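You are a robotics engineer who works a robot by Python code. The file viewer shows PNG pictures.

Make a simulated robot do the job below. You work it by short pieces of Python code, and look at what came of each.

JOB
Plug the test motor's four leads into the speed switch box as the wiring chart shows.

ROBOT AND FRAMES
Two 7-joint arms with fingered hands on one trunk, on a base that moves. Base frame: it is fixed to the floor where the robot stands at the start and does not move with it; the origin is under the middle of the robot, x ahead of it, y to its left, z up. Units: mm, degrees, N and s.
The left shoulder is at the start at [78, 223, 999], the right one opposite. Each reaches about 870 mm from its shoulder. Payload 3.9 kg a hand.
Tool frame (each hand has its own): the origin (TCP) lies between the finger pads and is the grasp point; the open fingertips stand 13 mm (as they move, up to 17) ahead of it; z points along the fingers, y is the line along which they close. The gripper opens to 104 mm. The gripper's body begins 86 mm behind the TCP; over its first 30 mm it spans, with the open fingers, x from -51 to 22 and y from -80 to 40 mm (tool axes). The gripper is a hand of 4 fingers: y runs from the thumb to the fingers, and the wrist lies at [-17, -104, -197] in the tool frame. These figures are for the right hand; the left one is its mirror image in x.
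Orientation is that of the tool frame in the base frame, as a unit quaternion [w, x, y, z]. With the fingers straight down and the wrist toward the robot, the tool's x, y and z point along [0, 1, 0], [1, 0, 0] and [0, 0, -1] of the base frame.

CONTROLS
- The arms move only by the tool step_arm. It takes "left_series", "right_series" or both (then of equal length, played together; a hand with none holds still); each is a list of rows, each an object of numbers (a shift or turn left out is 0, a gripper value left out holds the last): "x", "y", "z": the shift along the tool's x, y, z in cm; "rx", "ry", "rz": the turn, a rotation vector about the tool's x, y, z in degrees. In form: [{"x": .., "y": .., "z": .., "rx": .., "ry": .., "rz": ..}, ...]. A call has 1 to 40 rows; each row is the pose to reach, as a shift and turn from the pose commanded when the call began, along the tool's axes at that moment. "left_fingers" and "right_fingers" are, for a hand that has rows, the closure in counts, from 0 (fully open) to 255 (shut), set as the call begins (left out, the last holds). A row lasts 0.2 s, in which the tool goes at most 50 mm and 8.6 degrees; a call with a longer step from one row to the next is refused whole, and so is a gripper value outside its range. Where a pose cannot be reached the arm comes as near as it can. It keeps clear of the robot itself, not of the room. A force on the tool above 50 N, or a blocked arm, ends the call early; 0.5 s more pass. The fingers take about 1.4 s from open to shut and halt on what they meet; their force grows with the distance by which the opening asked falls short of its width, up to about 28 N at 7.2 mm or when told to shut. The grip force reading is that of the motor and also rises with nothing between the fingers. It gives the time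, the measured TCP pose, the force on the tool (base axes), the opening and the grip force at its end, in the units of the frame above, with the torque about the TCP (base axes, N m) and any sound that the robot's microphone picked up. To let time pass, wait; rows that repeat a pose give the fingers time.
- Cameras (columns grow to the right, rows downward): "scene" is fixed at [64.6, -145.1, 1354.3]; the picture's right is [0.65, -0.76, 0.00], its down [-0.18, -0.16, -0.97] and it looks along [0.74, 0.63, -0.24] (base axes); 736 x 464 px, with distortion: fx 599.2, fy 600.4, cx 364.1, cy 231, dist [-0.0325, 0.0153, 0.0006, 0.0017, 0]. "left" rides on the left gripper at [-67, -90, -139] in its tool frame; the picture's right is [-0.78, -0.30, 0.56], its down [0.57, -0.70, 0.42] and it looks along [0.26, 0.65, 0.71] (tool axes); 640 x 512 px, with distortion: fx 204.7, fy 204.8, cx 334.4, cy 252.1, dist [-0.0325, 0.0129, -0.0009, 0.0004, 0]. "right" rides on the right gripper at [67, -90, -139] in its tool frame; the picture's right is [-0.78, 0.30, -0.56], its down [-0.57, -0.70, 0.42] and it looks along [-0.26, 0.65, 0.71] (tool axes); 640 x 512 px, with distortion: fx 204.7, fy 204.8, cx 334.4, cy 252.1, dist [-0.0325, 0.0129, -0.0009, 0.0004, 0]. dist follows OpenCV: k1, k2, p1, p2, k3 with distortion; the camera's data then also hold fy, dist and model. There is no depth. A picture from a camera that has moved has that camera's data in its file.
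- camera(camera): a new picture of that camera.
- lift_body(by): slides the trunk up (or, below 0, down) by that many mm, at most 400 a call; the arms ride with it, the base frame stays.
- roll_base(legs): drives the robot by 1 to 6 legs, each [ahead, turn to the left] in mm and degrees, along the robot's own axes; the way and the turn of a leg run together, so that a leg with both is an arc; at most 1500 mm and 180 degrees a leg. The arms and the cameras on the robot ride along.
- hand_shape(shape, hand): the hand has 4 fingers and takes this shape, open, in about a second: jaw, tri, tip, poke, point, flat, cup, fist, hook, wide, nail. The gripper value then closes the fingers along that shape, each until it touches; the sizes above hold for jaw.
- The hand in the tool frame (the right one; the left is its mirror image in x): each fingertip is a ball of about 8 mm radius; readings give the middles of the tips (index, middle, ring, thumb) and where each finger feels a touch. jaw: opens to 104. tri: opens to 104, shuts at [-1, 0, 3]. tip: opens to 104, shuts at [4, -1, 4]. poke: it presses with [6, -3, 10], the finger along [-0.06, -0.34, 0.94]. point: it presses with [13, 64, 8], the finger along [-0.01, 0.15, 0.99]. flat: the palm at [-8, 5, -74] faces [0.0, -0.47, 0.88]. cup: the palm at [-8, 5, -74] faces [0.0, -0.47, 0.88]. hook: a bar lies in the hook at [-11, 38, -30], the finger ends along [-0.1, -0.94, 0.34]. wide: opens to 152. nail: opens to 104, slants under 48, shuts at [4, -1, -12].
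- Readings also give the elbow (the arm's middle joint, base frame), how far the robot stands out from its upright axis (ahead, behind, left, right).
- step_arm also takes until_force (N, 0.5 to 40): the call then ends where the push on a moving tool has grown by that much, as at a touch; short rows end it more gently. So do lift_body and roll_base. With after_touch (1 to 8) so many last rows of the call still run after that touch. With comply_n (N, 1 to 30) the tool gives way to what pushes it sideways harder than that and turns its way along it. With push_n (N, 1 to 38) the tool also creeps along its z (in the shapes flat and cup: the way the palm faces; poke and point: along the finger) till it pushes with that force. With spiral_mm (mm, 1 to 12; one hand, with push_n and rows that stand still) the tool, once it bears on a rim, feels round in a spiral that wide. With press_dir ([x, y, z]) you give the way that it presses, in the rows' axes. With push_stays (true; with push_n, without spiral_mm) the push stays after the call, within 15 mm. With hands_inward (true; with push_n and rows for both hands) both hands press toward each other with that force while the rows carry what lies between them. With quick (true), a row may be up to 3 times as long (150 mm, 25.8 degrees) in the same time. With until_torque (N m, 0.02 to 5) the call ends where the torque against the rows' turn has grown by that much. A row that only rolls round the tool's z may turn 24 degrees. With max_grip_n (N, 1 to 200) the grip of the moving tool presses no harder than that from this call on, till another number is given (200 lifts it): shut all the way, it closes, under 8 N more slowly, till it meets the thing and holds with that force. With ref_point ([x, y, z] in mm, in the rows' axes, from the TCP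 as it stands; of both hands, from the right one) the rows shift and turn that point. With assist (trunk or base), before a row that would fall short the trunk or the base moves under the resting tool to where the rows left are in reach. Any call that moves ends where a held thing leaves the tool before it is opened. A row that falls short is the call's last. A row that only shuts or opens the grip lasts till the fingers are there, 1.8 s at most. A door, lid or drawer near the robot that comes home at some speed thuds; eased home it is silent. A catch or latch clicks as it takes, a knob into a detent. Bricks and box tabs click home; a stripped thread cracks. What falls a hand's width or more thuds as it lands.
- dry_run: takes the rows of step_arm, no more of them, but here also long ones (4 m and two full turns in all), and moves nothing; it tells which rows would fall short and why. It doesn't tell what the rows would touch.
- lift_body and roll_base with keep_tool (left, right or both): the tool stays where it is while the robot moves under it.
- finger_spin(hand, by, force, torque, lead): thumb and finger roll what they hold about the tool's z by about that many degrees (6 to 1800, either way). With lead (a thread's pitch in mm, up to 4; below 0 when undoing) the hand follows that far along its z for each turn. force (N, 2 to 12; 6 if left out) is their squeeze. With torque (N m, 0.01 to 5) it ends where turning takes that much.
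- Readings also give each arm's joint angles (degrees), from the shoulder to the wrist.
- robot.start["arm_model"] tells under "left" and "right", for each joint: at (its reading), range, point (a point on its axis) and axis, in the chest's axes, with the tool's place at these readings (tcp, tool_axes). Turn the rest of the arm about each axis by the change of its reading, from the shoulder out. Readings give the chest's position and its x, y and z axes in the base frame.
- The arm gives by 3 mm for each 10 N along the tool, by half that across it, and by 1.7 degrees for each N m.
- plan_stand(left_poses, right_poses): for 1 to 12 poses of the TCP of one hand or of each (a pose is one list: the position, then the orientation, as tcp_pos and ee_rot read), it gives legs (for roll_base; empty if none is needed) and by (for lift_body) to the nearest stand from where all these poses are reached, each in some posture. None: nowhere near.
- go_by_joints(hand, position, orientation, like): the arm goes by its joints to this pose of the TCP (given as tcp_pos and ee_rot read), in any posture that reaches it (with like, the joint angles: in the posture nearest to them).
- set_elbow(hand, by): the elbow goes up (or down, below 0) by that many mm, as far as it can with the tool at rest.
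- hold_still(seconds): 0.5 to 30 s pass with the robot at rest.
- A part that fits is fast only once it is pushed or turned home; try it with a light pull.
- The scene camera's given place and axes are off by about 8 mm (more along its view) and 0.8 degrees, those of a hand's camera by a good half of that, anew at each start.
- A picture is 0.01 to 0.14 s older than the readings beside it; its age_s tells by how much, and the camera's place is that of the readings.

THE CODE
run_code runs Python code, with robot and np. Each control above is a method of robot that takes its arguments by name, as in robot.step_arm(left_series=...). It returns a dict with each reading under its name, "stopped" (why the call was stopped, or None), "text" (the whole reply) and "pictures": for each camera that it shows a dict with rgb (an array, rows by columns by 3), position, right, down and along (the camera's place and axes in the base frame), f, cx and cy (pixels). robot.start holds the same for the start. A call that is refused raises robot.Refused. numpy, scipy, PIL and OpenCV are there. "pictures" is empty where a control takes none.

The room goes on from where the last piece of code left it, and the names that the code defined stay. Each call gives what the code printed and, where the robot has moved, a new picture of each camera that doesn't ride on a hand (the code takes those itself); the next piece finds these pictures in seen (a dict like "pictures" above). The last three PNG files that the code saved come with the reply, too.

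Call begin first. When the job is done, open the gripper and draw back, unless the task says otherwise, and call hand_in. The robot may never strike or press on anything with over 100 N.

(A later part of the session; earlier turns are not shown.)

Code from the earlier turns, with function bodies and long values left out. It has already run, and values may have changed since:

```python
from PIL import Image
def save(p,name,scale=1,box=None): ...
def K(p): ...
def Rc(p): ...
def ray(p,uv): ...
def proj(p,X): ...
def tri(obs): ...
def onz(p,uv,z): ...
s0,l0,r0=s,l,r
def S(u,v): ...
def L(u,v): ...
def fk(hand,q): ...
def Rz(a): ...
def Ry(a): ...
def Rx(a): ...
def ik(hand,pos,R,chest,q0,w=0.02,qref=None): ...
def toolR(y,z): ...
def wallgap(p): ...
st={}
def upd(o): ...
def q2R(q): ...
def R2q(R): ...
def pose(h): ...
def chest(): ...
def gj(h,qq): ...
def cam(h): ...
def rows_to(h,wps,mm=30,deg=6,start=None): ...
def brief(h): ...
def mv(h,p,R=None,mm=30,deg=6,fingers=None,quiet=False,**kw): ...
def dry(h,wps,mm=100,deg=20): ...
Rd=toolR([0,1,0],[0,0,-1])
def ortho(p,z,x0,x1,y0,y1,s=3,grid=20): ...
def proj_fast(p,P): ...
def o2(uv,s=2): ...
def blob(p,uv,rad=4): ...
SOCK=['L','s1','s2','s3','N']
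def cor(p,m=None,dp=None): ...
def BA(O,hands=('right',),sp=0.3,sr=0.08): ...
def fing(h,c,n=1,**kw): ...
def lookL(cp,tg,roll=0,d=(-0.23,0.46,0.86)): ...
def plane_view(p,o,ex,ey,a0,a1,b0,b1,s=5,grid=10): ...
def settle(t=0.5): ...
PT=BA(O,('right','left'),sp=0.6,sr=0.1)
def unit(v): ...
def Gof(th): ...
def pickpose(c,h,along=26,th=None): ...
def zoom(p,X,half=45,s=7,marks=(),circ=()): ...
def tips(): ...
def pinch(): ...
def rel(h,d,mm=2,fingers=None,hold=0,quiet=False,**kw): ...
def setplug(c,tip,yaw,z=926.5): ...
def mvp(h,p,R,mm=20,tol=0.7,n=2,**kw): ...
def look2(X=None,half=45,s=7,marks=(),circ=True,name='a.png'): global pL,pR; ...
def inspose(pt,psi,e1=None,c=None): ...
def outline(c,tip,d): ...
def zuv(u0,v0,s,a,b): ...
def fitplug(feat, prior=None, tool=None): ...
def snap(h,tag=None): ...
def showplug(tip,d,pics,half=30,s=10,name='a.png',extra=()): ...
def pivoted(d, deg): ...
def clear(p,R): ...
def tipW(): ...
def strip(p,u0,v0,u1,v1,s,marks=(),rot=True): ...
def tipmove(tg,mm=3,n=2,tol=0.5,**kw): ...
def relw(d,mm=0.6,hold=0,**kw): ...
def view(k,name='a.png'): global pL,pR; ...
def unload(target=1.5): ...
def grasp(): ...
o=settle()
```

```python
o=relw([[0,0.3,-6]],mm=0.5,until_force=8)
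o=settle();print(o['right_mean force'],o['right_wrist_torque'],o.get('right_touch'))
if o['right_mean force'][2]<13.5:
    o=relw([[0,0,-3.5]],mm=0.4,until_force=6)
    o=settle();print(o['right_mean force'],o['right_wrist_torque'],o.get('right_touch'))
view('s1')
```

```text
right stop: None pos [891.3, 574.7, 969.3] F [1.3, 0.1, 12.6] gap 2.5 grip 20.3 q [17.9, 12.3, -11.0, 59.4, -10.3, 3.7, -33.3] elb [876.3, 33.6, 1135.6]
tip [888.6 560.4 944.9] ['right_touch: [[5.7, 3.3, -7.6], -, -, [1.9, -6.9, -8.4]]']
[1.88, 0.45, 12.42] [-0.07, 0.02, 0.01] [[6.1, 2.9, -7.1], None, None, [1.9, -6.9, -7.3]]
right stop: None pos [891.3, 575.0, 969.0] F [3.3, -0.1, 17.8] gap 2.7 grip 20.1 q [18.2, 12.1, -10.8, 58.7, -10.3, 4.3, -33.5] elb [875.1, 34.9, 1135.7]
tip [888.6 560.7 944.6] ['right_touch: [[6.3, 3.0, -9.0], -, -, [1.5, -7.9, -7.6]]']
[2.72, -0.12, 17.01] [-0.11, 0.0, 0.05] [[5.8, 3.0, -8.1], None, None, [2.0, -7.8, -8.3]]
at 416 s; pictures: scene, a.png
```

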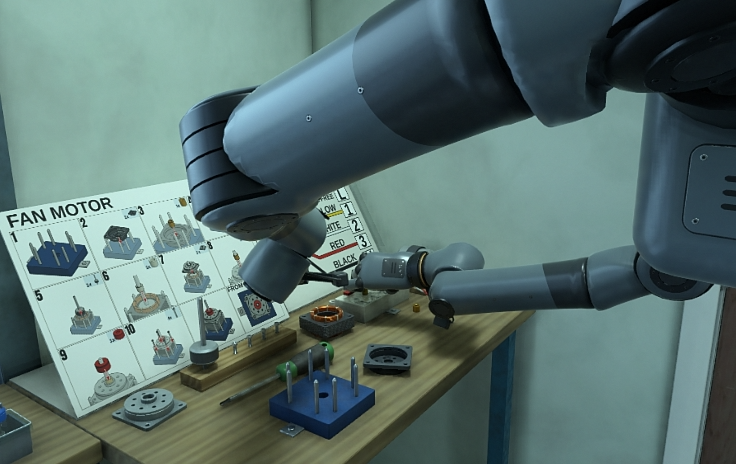

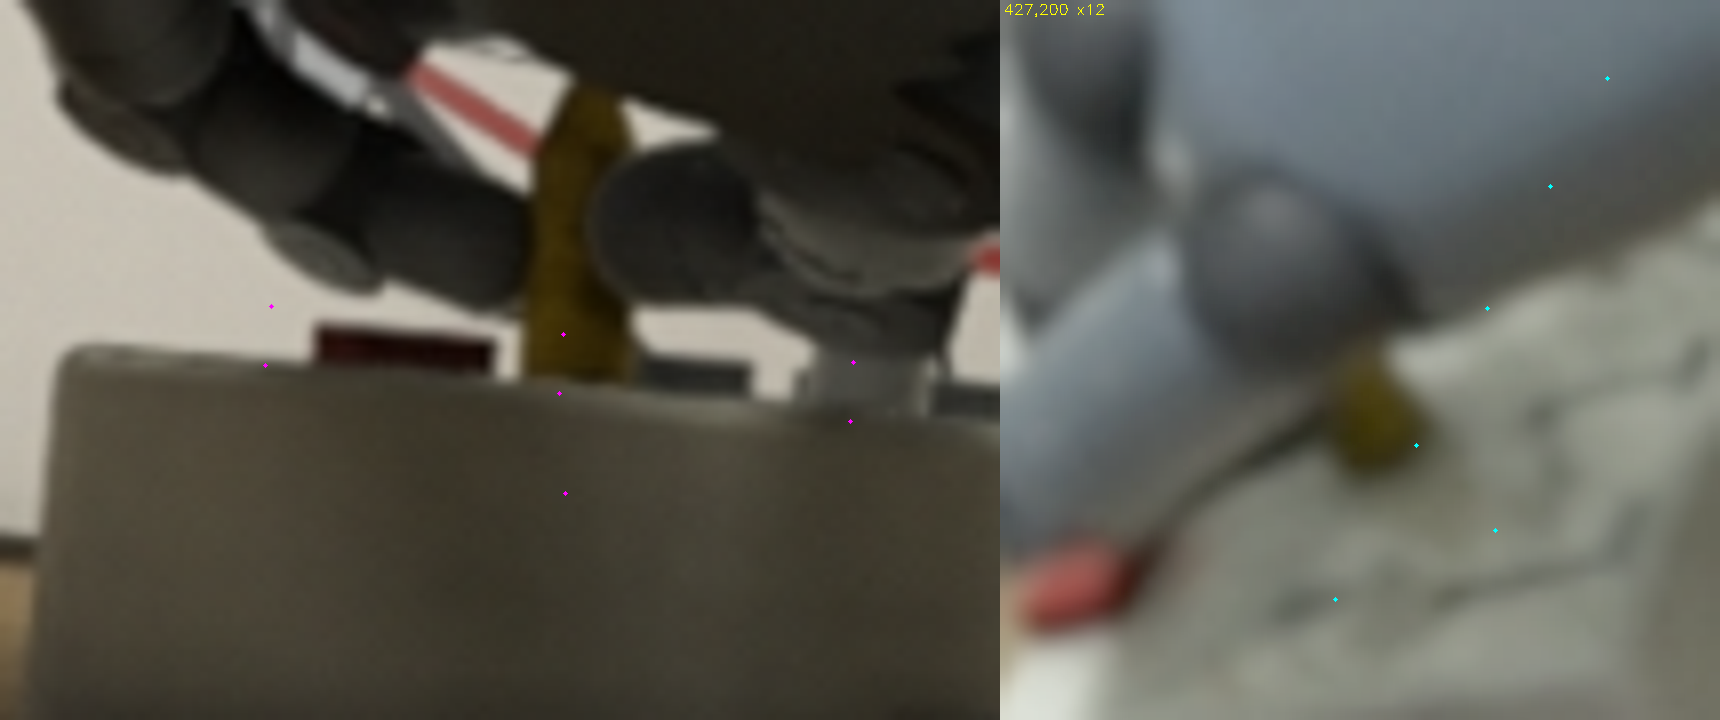

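```python
fz=o['right_mean force'][2]
relw([[0,0,max(0,(fz-2.5)*0.65)]],mm=1.5)
o=fing('right',207,n=4);brief('right');print(o.get('right_touch'))
o=relw([[0,0,4],[-14,-25,14],[-20,-48,42]],mm=3,until_force=4);print([x for x in o['text'].split('\n') if 'reach' in x])
settle();pR=snap('right');pL=snap('left')
save(pR,'a.png',2);save(strip(pR,245,250,335,420,9,[PT[k]+[0,0,dz] for k in SOCK for dz in(0,24,32)]),'c.png')
```

```text
right stop: None pos [891.5, 574.8, 969.6] F [1.9, 1.4, 4.7] gap 2.6 grip 20.2 q [17.6, 12.5, -11.2, 60.2, -10.4, 2.9, -32.9] elb [878.9, 32.1, 1135.6]
tip [888.7 560.3 945.4] ['right_touch: [[5.2, 2.9, -8.2], -, -, [3.3, -8.0, -7.7]]']
right stop: None pos [892.5, 575.7, 971.2] F [-0.3, 0.0, 0.0] gap 20.0 grip 0.0 q [17.5, 12.7, -11.3, 60.4, -10.4, 2.8, -32.8] elb [877.5, 32.8, 1137.9]
None
right stop: None pos [871.5, 527.9, 1008.6] F [-0.3, -0.4, 0.0] gap 19.9 grip 0.1 q [6.3, 14.6, -14.1, 81.6, -13.5, -7.3, -29.6] elb [888.9, -30.9, 1121.2]
tip [868.7 513.4 984.4] []
[]
at 427 s; pictures: scene, a.png, c.png
```

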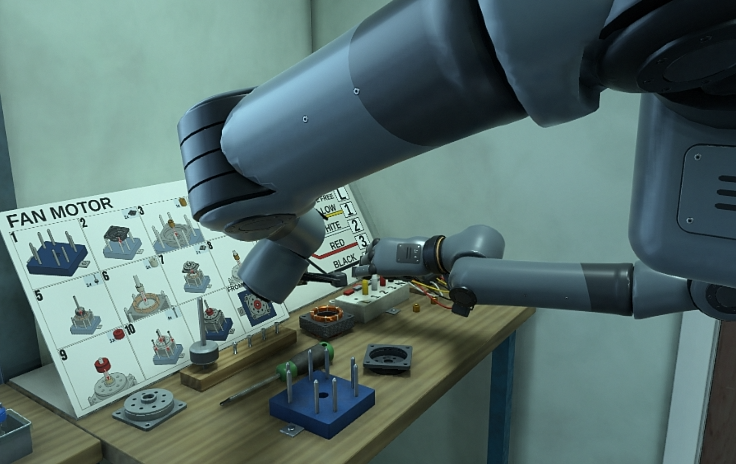

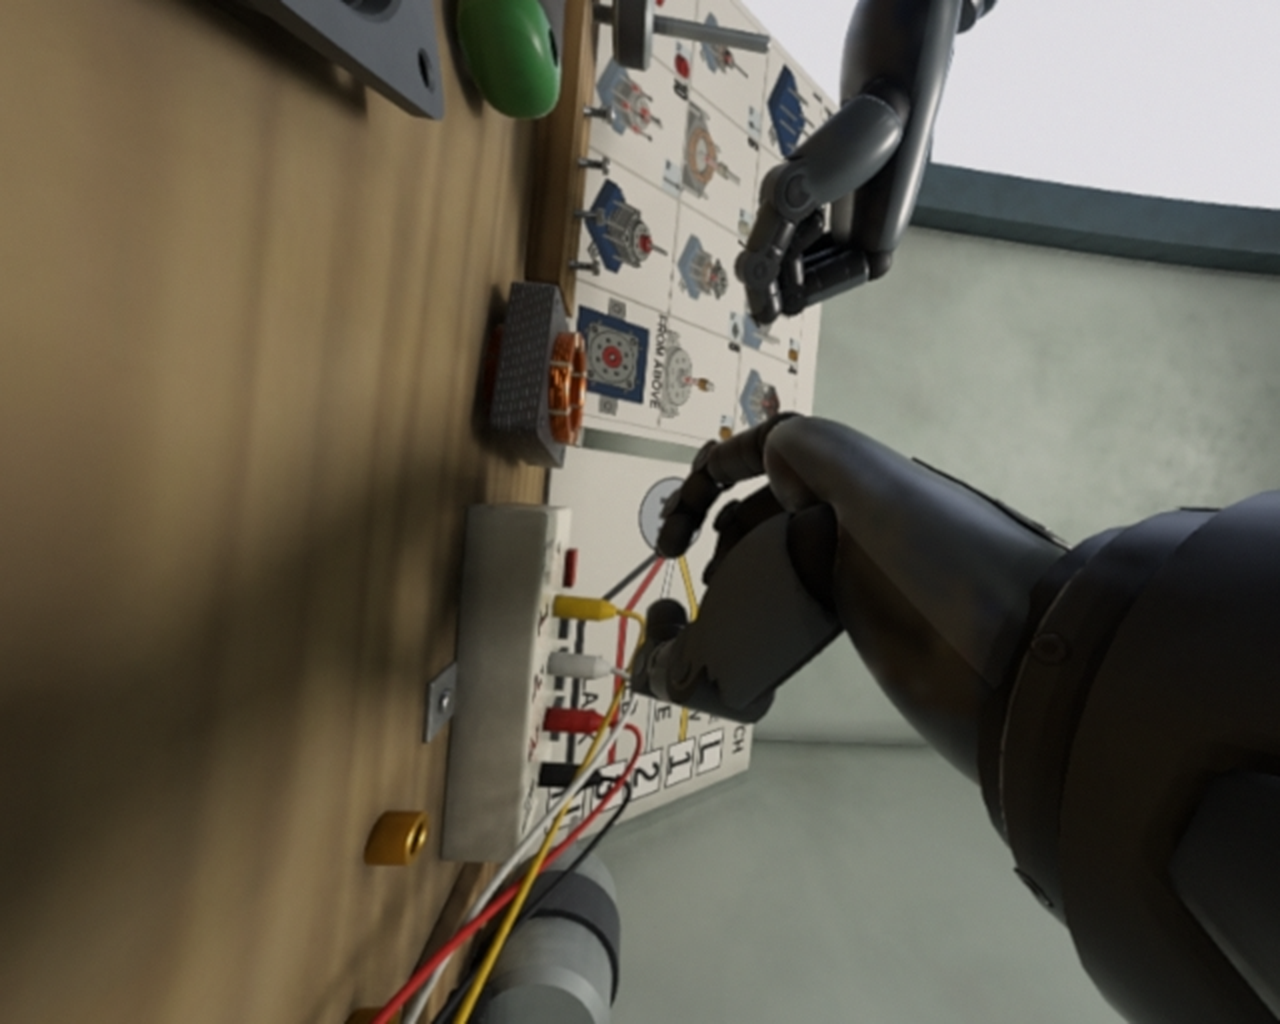

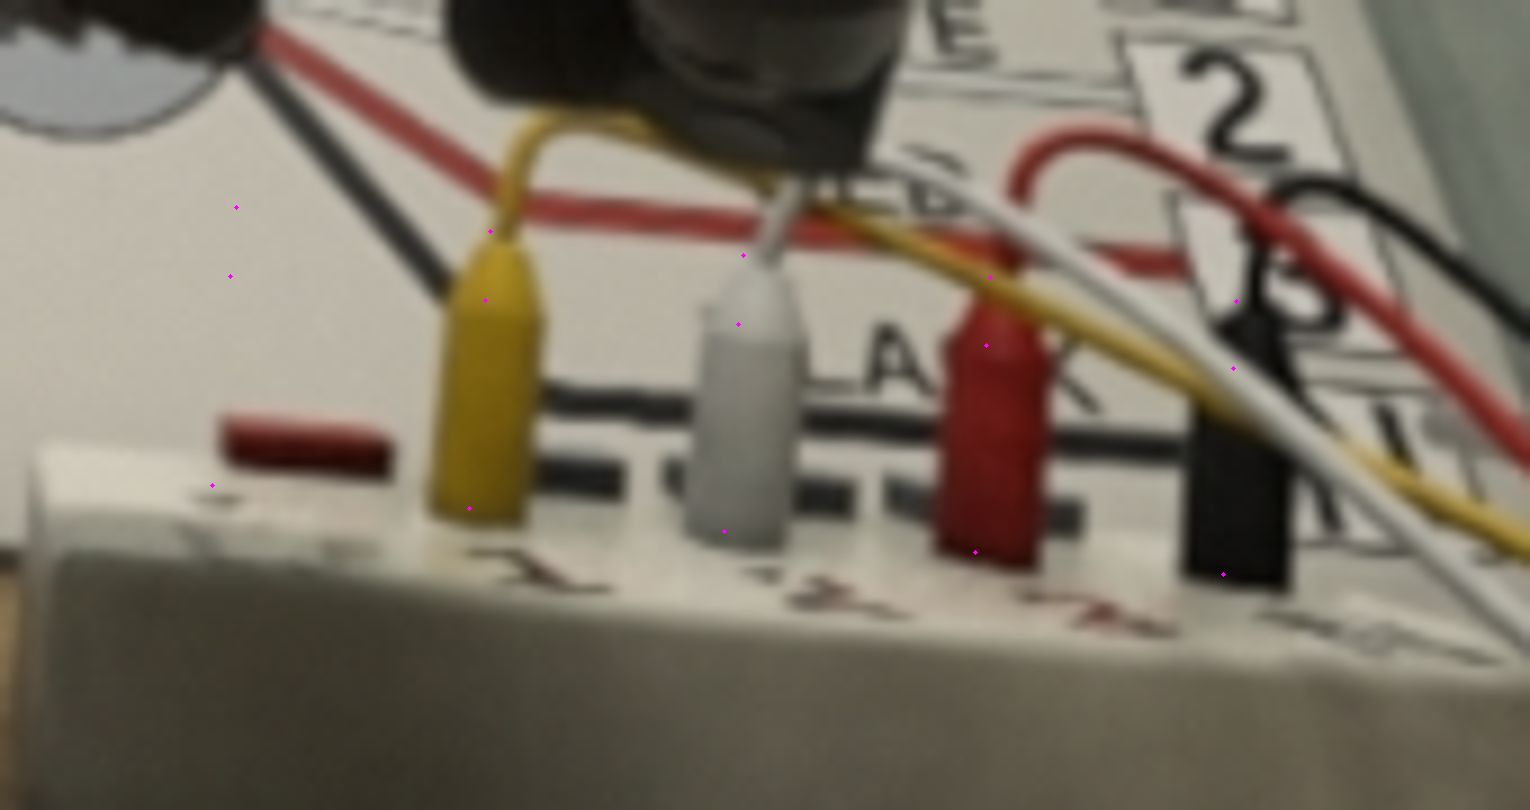

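```python
p,R=pose('right');mv('right',p+[-5,-55,70],R,mm=12)
p,R=pose('left');mv('left',p+[-40,-70,130],R,mm=20)
mv('right',[920,480,1110],Rz(10)@Ry(-20)@Rd,mm=20,deg=5)
settle();pF=snap('right');save(pF,'a.png',2)
mv('right',[900,500,1110],Rz(40)@Ry(-20)@Rd,mm=20,deg=5)
settle();pF2=snap('right');save(pF2,'b.png',2)
mv('right',[830,370,1200],Rz(15)@Rd,mm=20,deg=5)
_,Rl,_=fk('left',[-5,30,0,125,30,-55,0.]);Rl=chest()[1]@Rl
dry('left',[([420,390,1260],Rl)])
```

```text
right stop: None pos [865.4, 471.0, 1079.8] F [0.0, 0.2, 0.3] gap 19.9 grip 0.0 q [-3.1, 22.5, -17.3, 104.7, -12.3, -19.8, -25.9] elb [926.5, -80.6, 1123.7]
left stop: None pos [663.0, 497.3, 1159.5] F [-0.3, 0.6, 0.6] gap 0.1 grip 0.0 q [90.0, 48.9, -100.8, 100.6, 162.0, 26.3, -56.0] elb [267.2, 207.4, 1444.4]
right stop: None pos [919.9, 479.0, 1111.9] F [0.2, 0.0, -0.2] gap 19.9 grip 0.0 q [22.6, 14.9, -4.3, 98.3, 0.9, -80.9, -6.9] elb [891.9, 56.7, 1149.8]
right stop: None pos [899.0, 498.0, 1109.4] F [-0.8, 0.7, -0.2] gap 19.9 grip 0.0 q [24.3, 20.2, -1.7, 96.7, 27.1, -77.2, -35.4] elb [913.4, 64.0, 1165.2]
right stop: None pos [829.3, 370.7, 1200.6] F [-0.1, 0.1, 0.2] gap 19.9 grip 0.0 q [18.9, 13.4, -2.1, 127.2, 19.8, -105.9, 3.9] elb [886.5, 39.9, 1142.7]
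left hand would fall short: row 2, 3 (row 2: joint 3, 5 at its end (1 is at the shoulder); short by 70.0 mm and 8.0 degrees; another posture of the arm reaches the last pose; with assist the robot looks for a place from which the rows are in reach)
left fingertips at the last pose, as now bent (base frame): [[421.0, 363.0, 1307.0], [403.0, 366.0, 1309.0], [383.0, 367.0, 1313.0], [442.0, 392.0, 1281.0]]
at 439 s; pictures: scene, a.png, b.png
```

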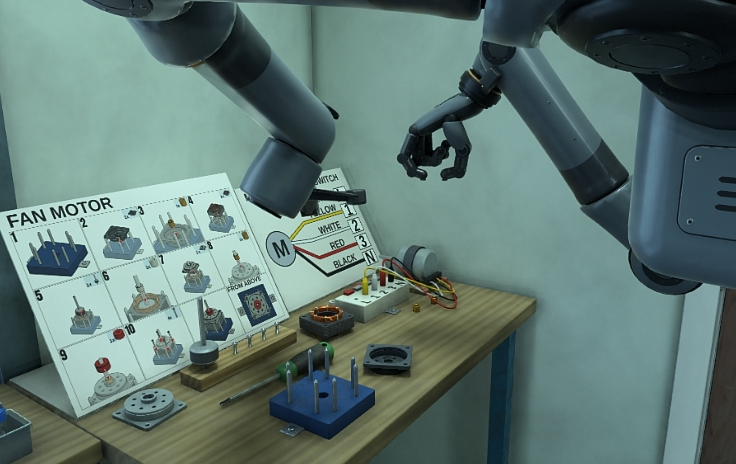

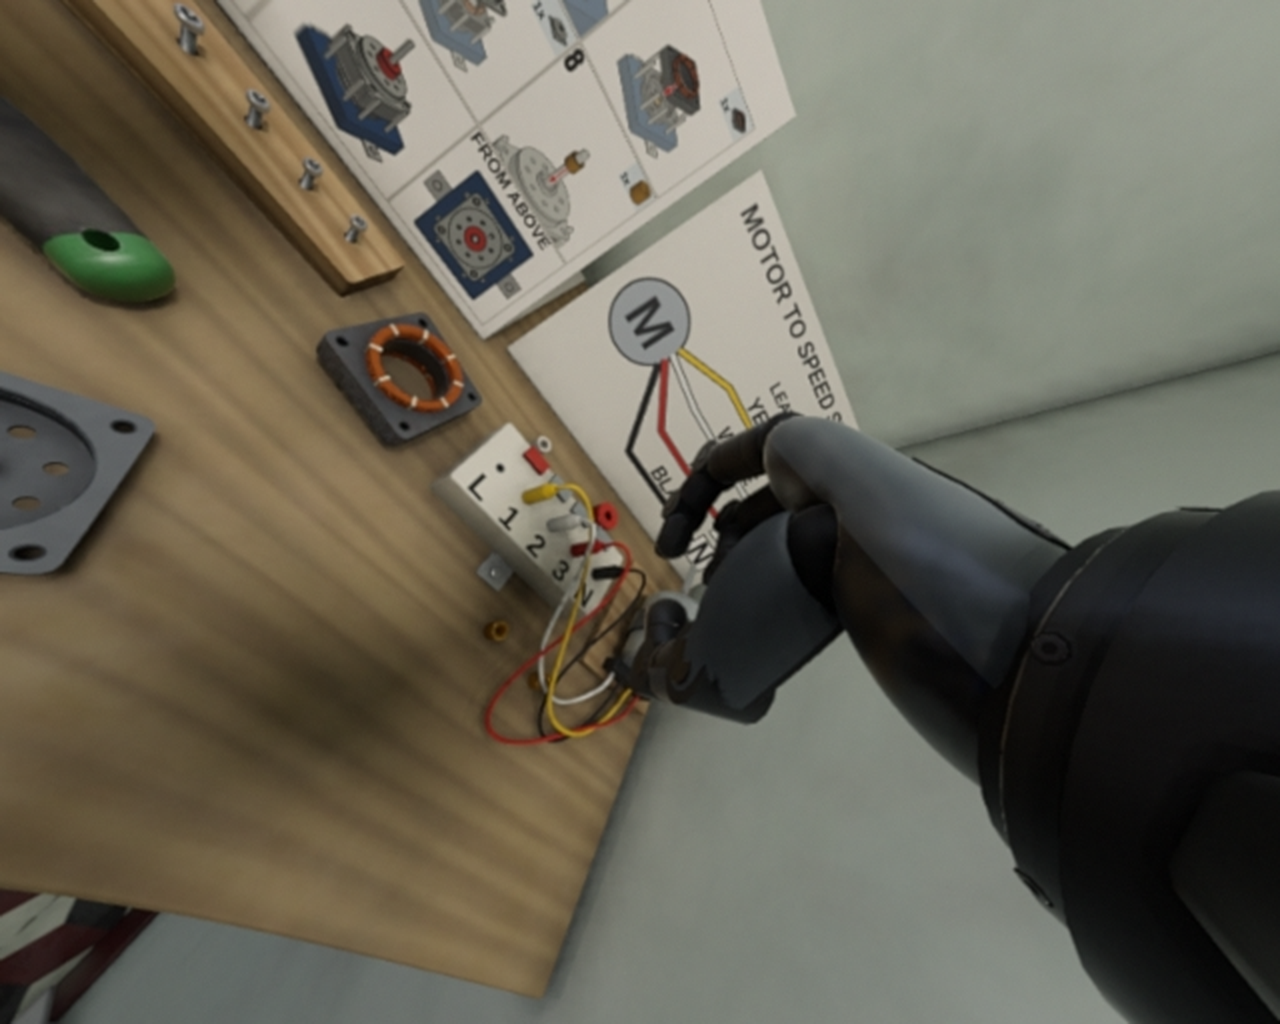

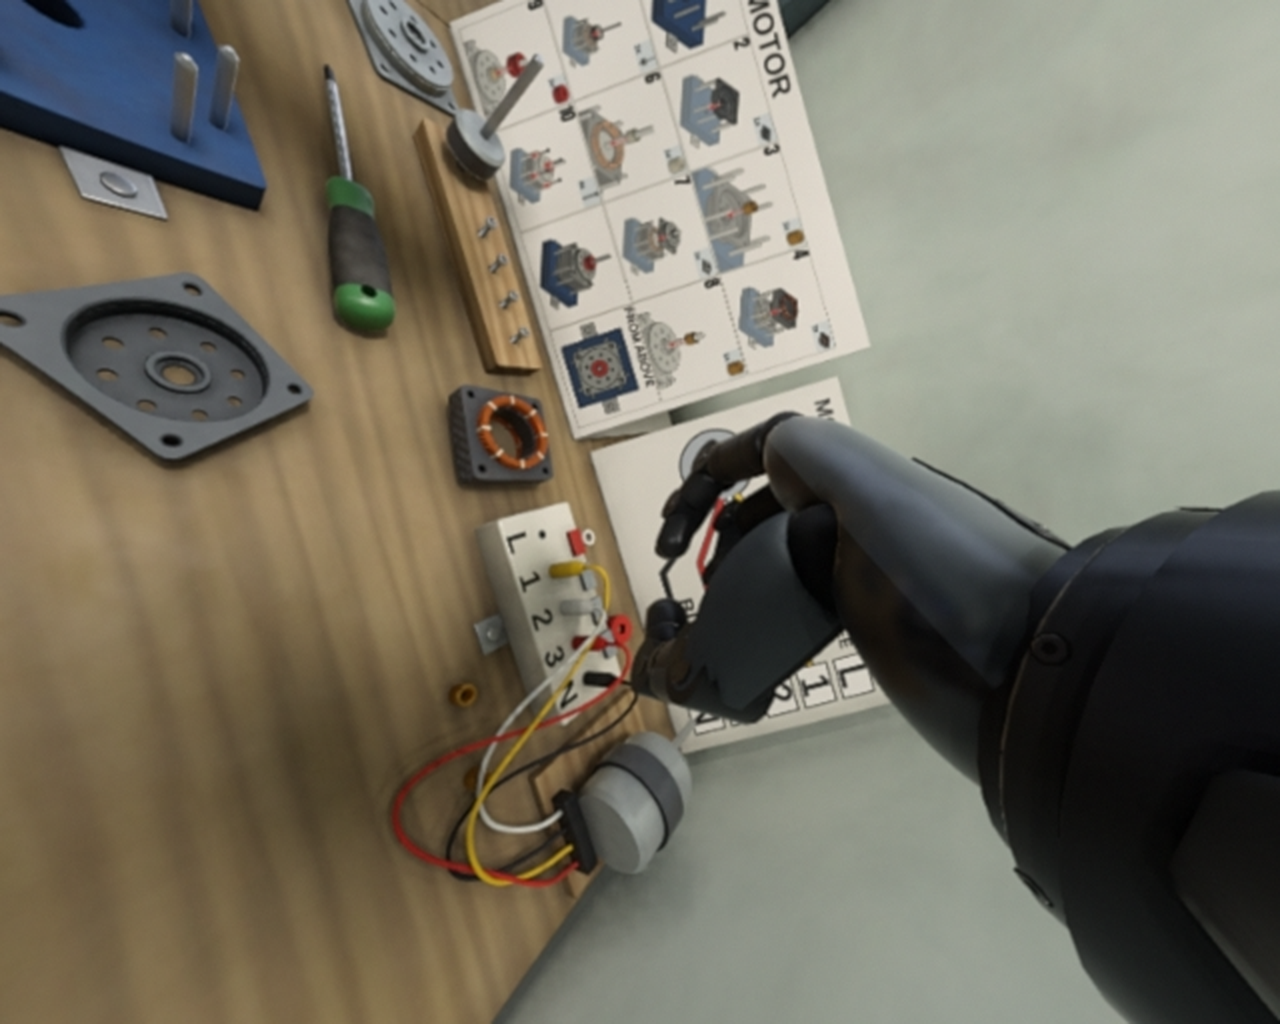

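```python
o=upd(robot.lift_body(by=70));print(o['stopped'])
upd(robot.hand_shape(shape='jaw',hand='left'));upd(robot.hand_shape(shape='jaw',hand='right'))
o=settle(5);print(st['left_tcp_pos'],st['right_tcp_pos'],st['left_finger_gap'],st['right_finger_gap'])
s1=robot.camera(camera='scene')['pictures']['scene']
bx=(300,230,520,370)
A=Image.fromarray(s0['rgb']).crop(bx).resize((1100,700),Image.LANCZOS);B=Image.fromarray(s1['rgb']).crop(bx).resize((1100,700),Image.LANCZOS)
save(np.vstack([np.array(A),np.array(B)]),'a.png')
```

```text
None
[662.2, 498.6, 1228.1] [828.7, 371.7, 1269.0] 103.0 103.3
at 447 s; pictures: scene, a.png
```

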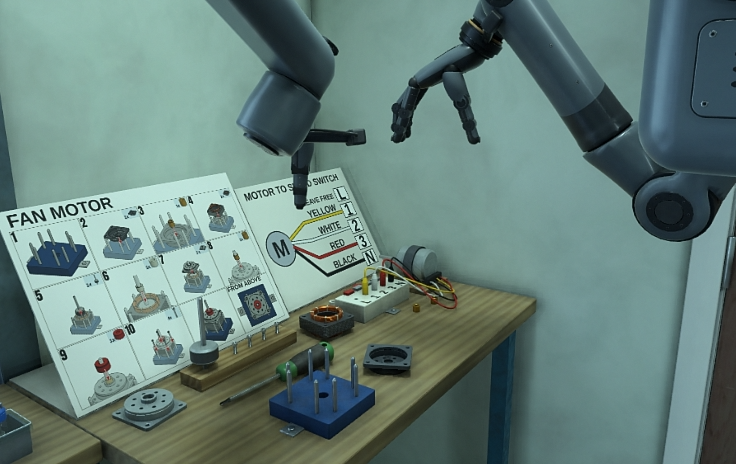

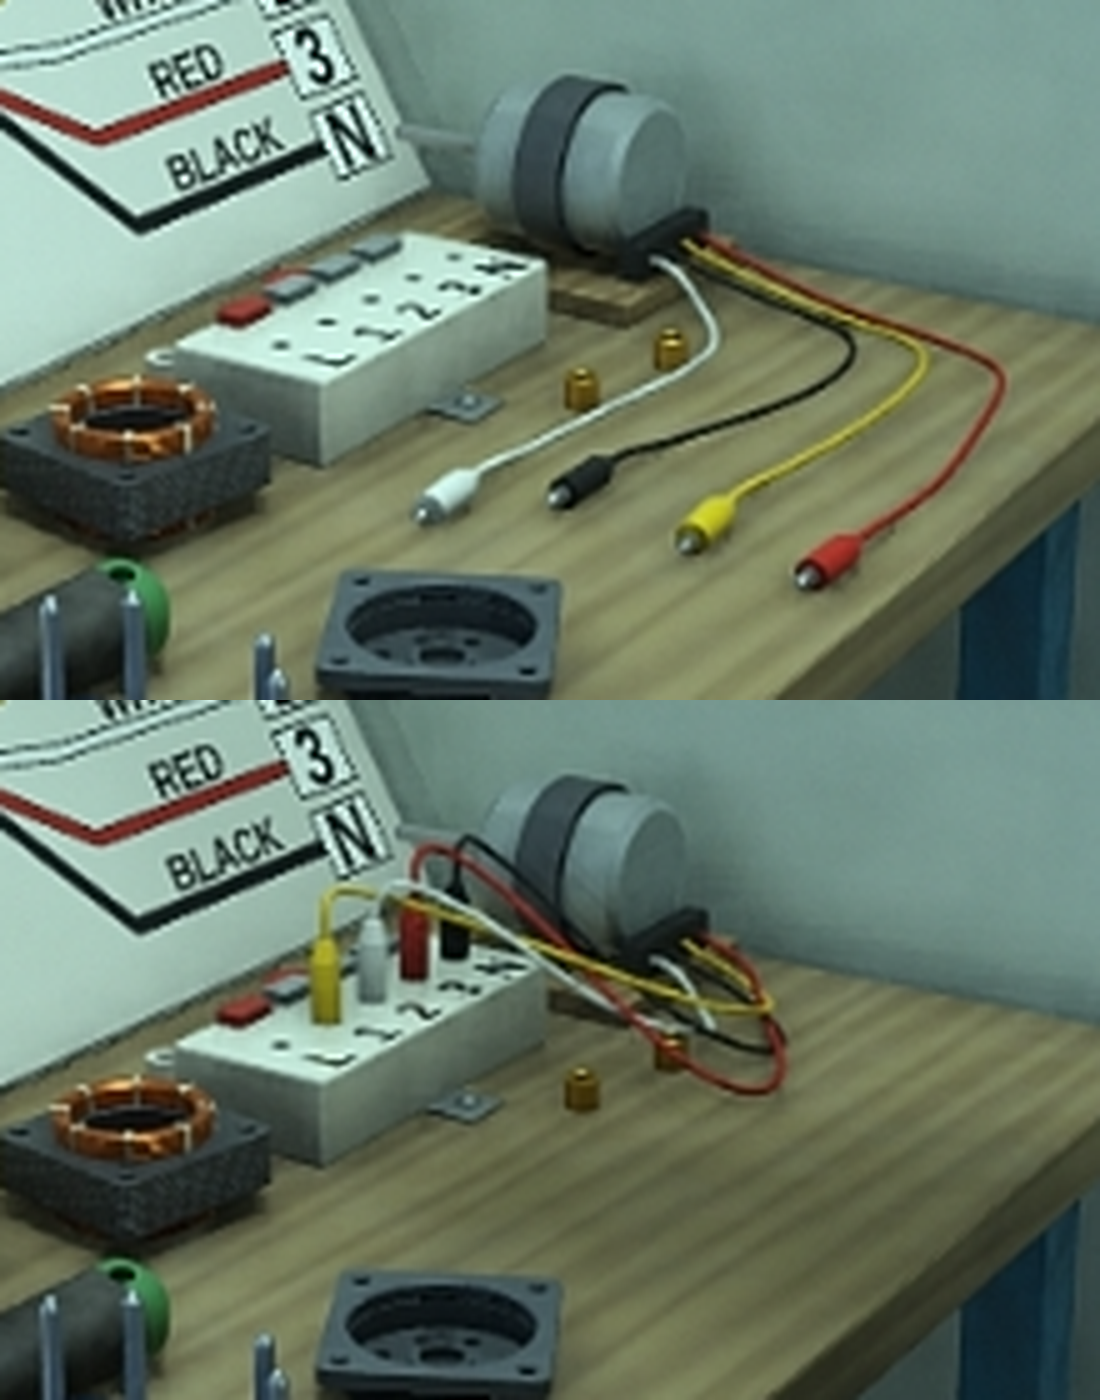

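Request:
hand_in()

```text
Handed in.
```

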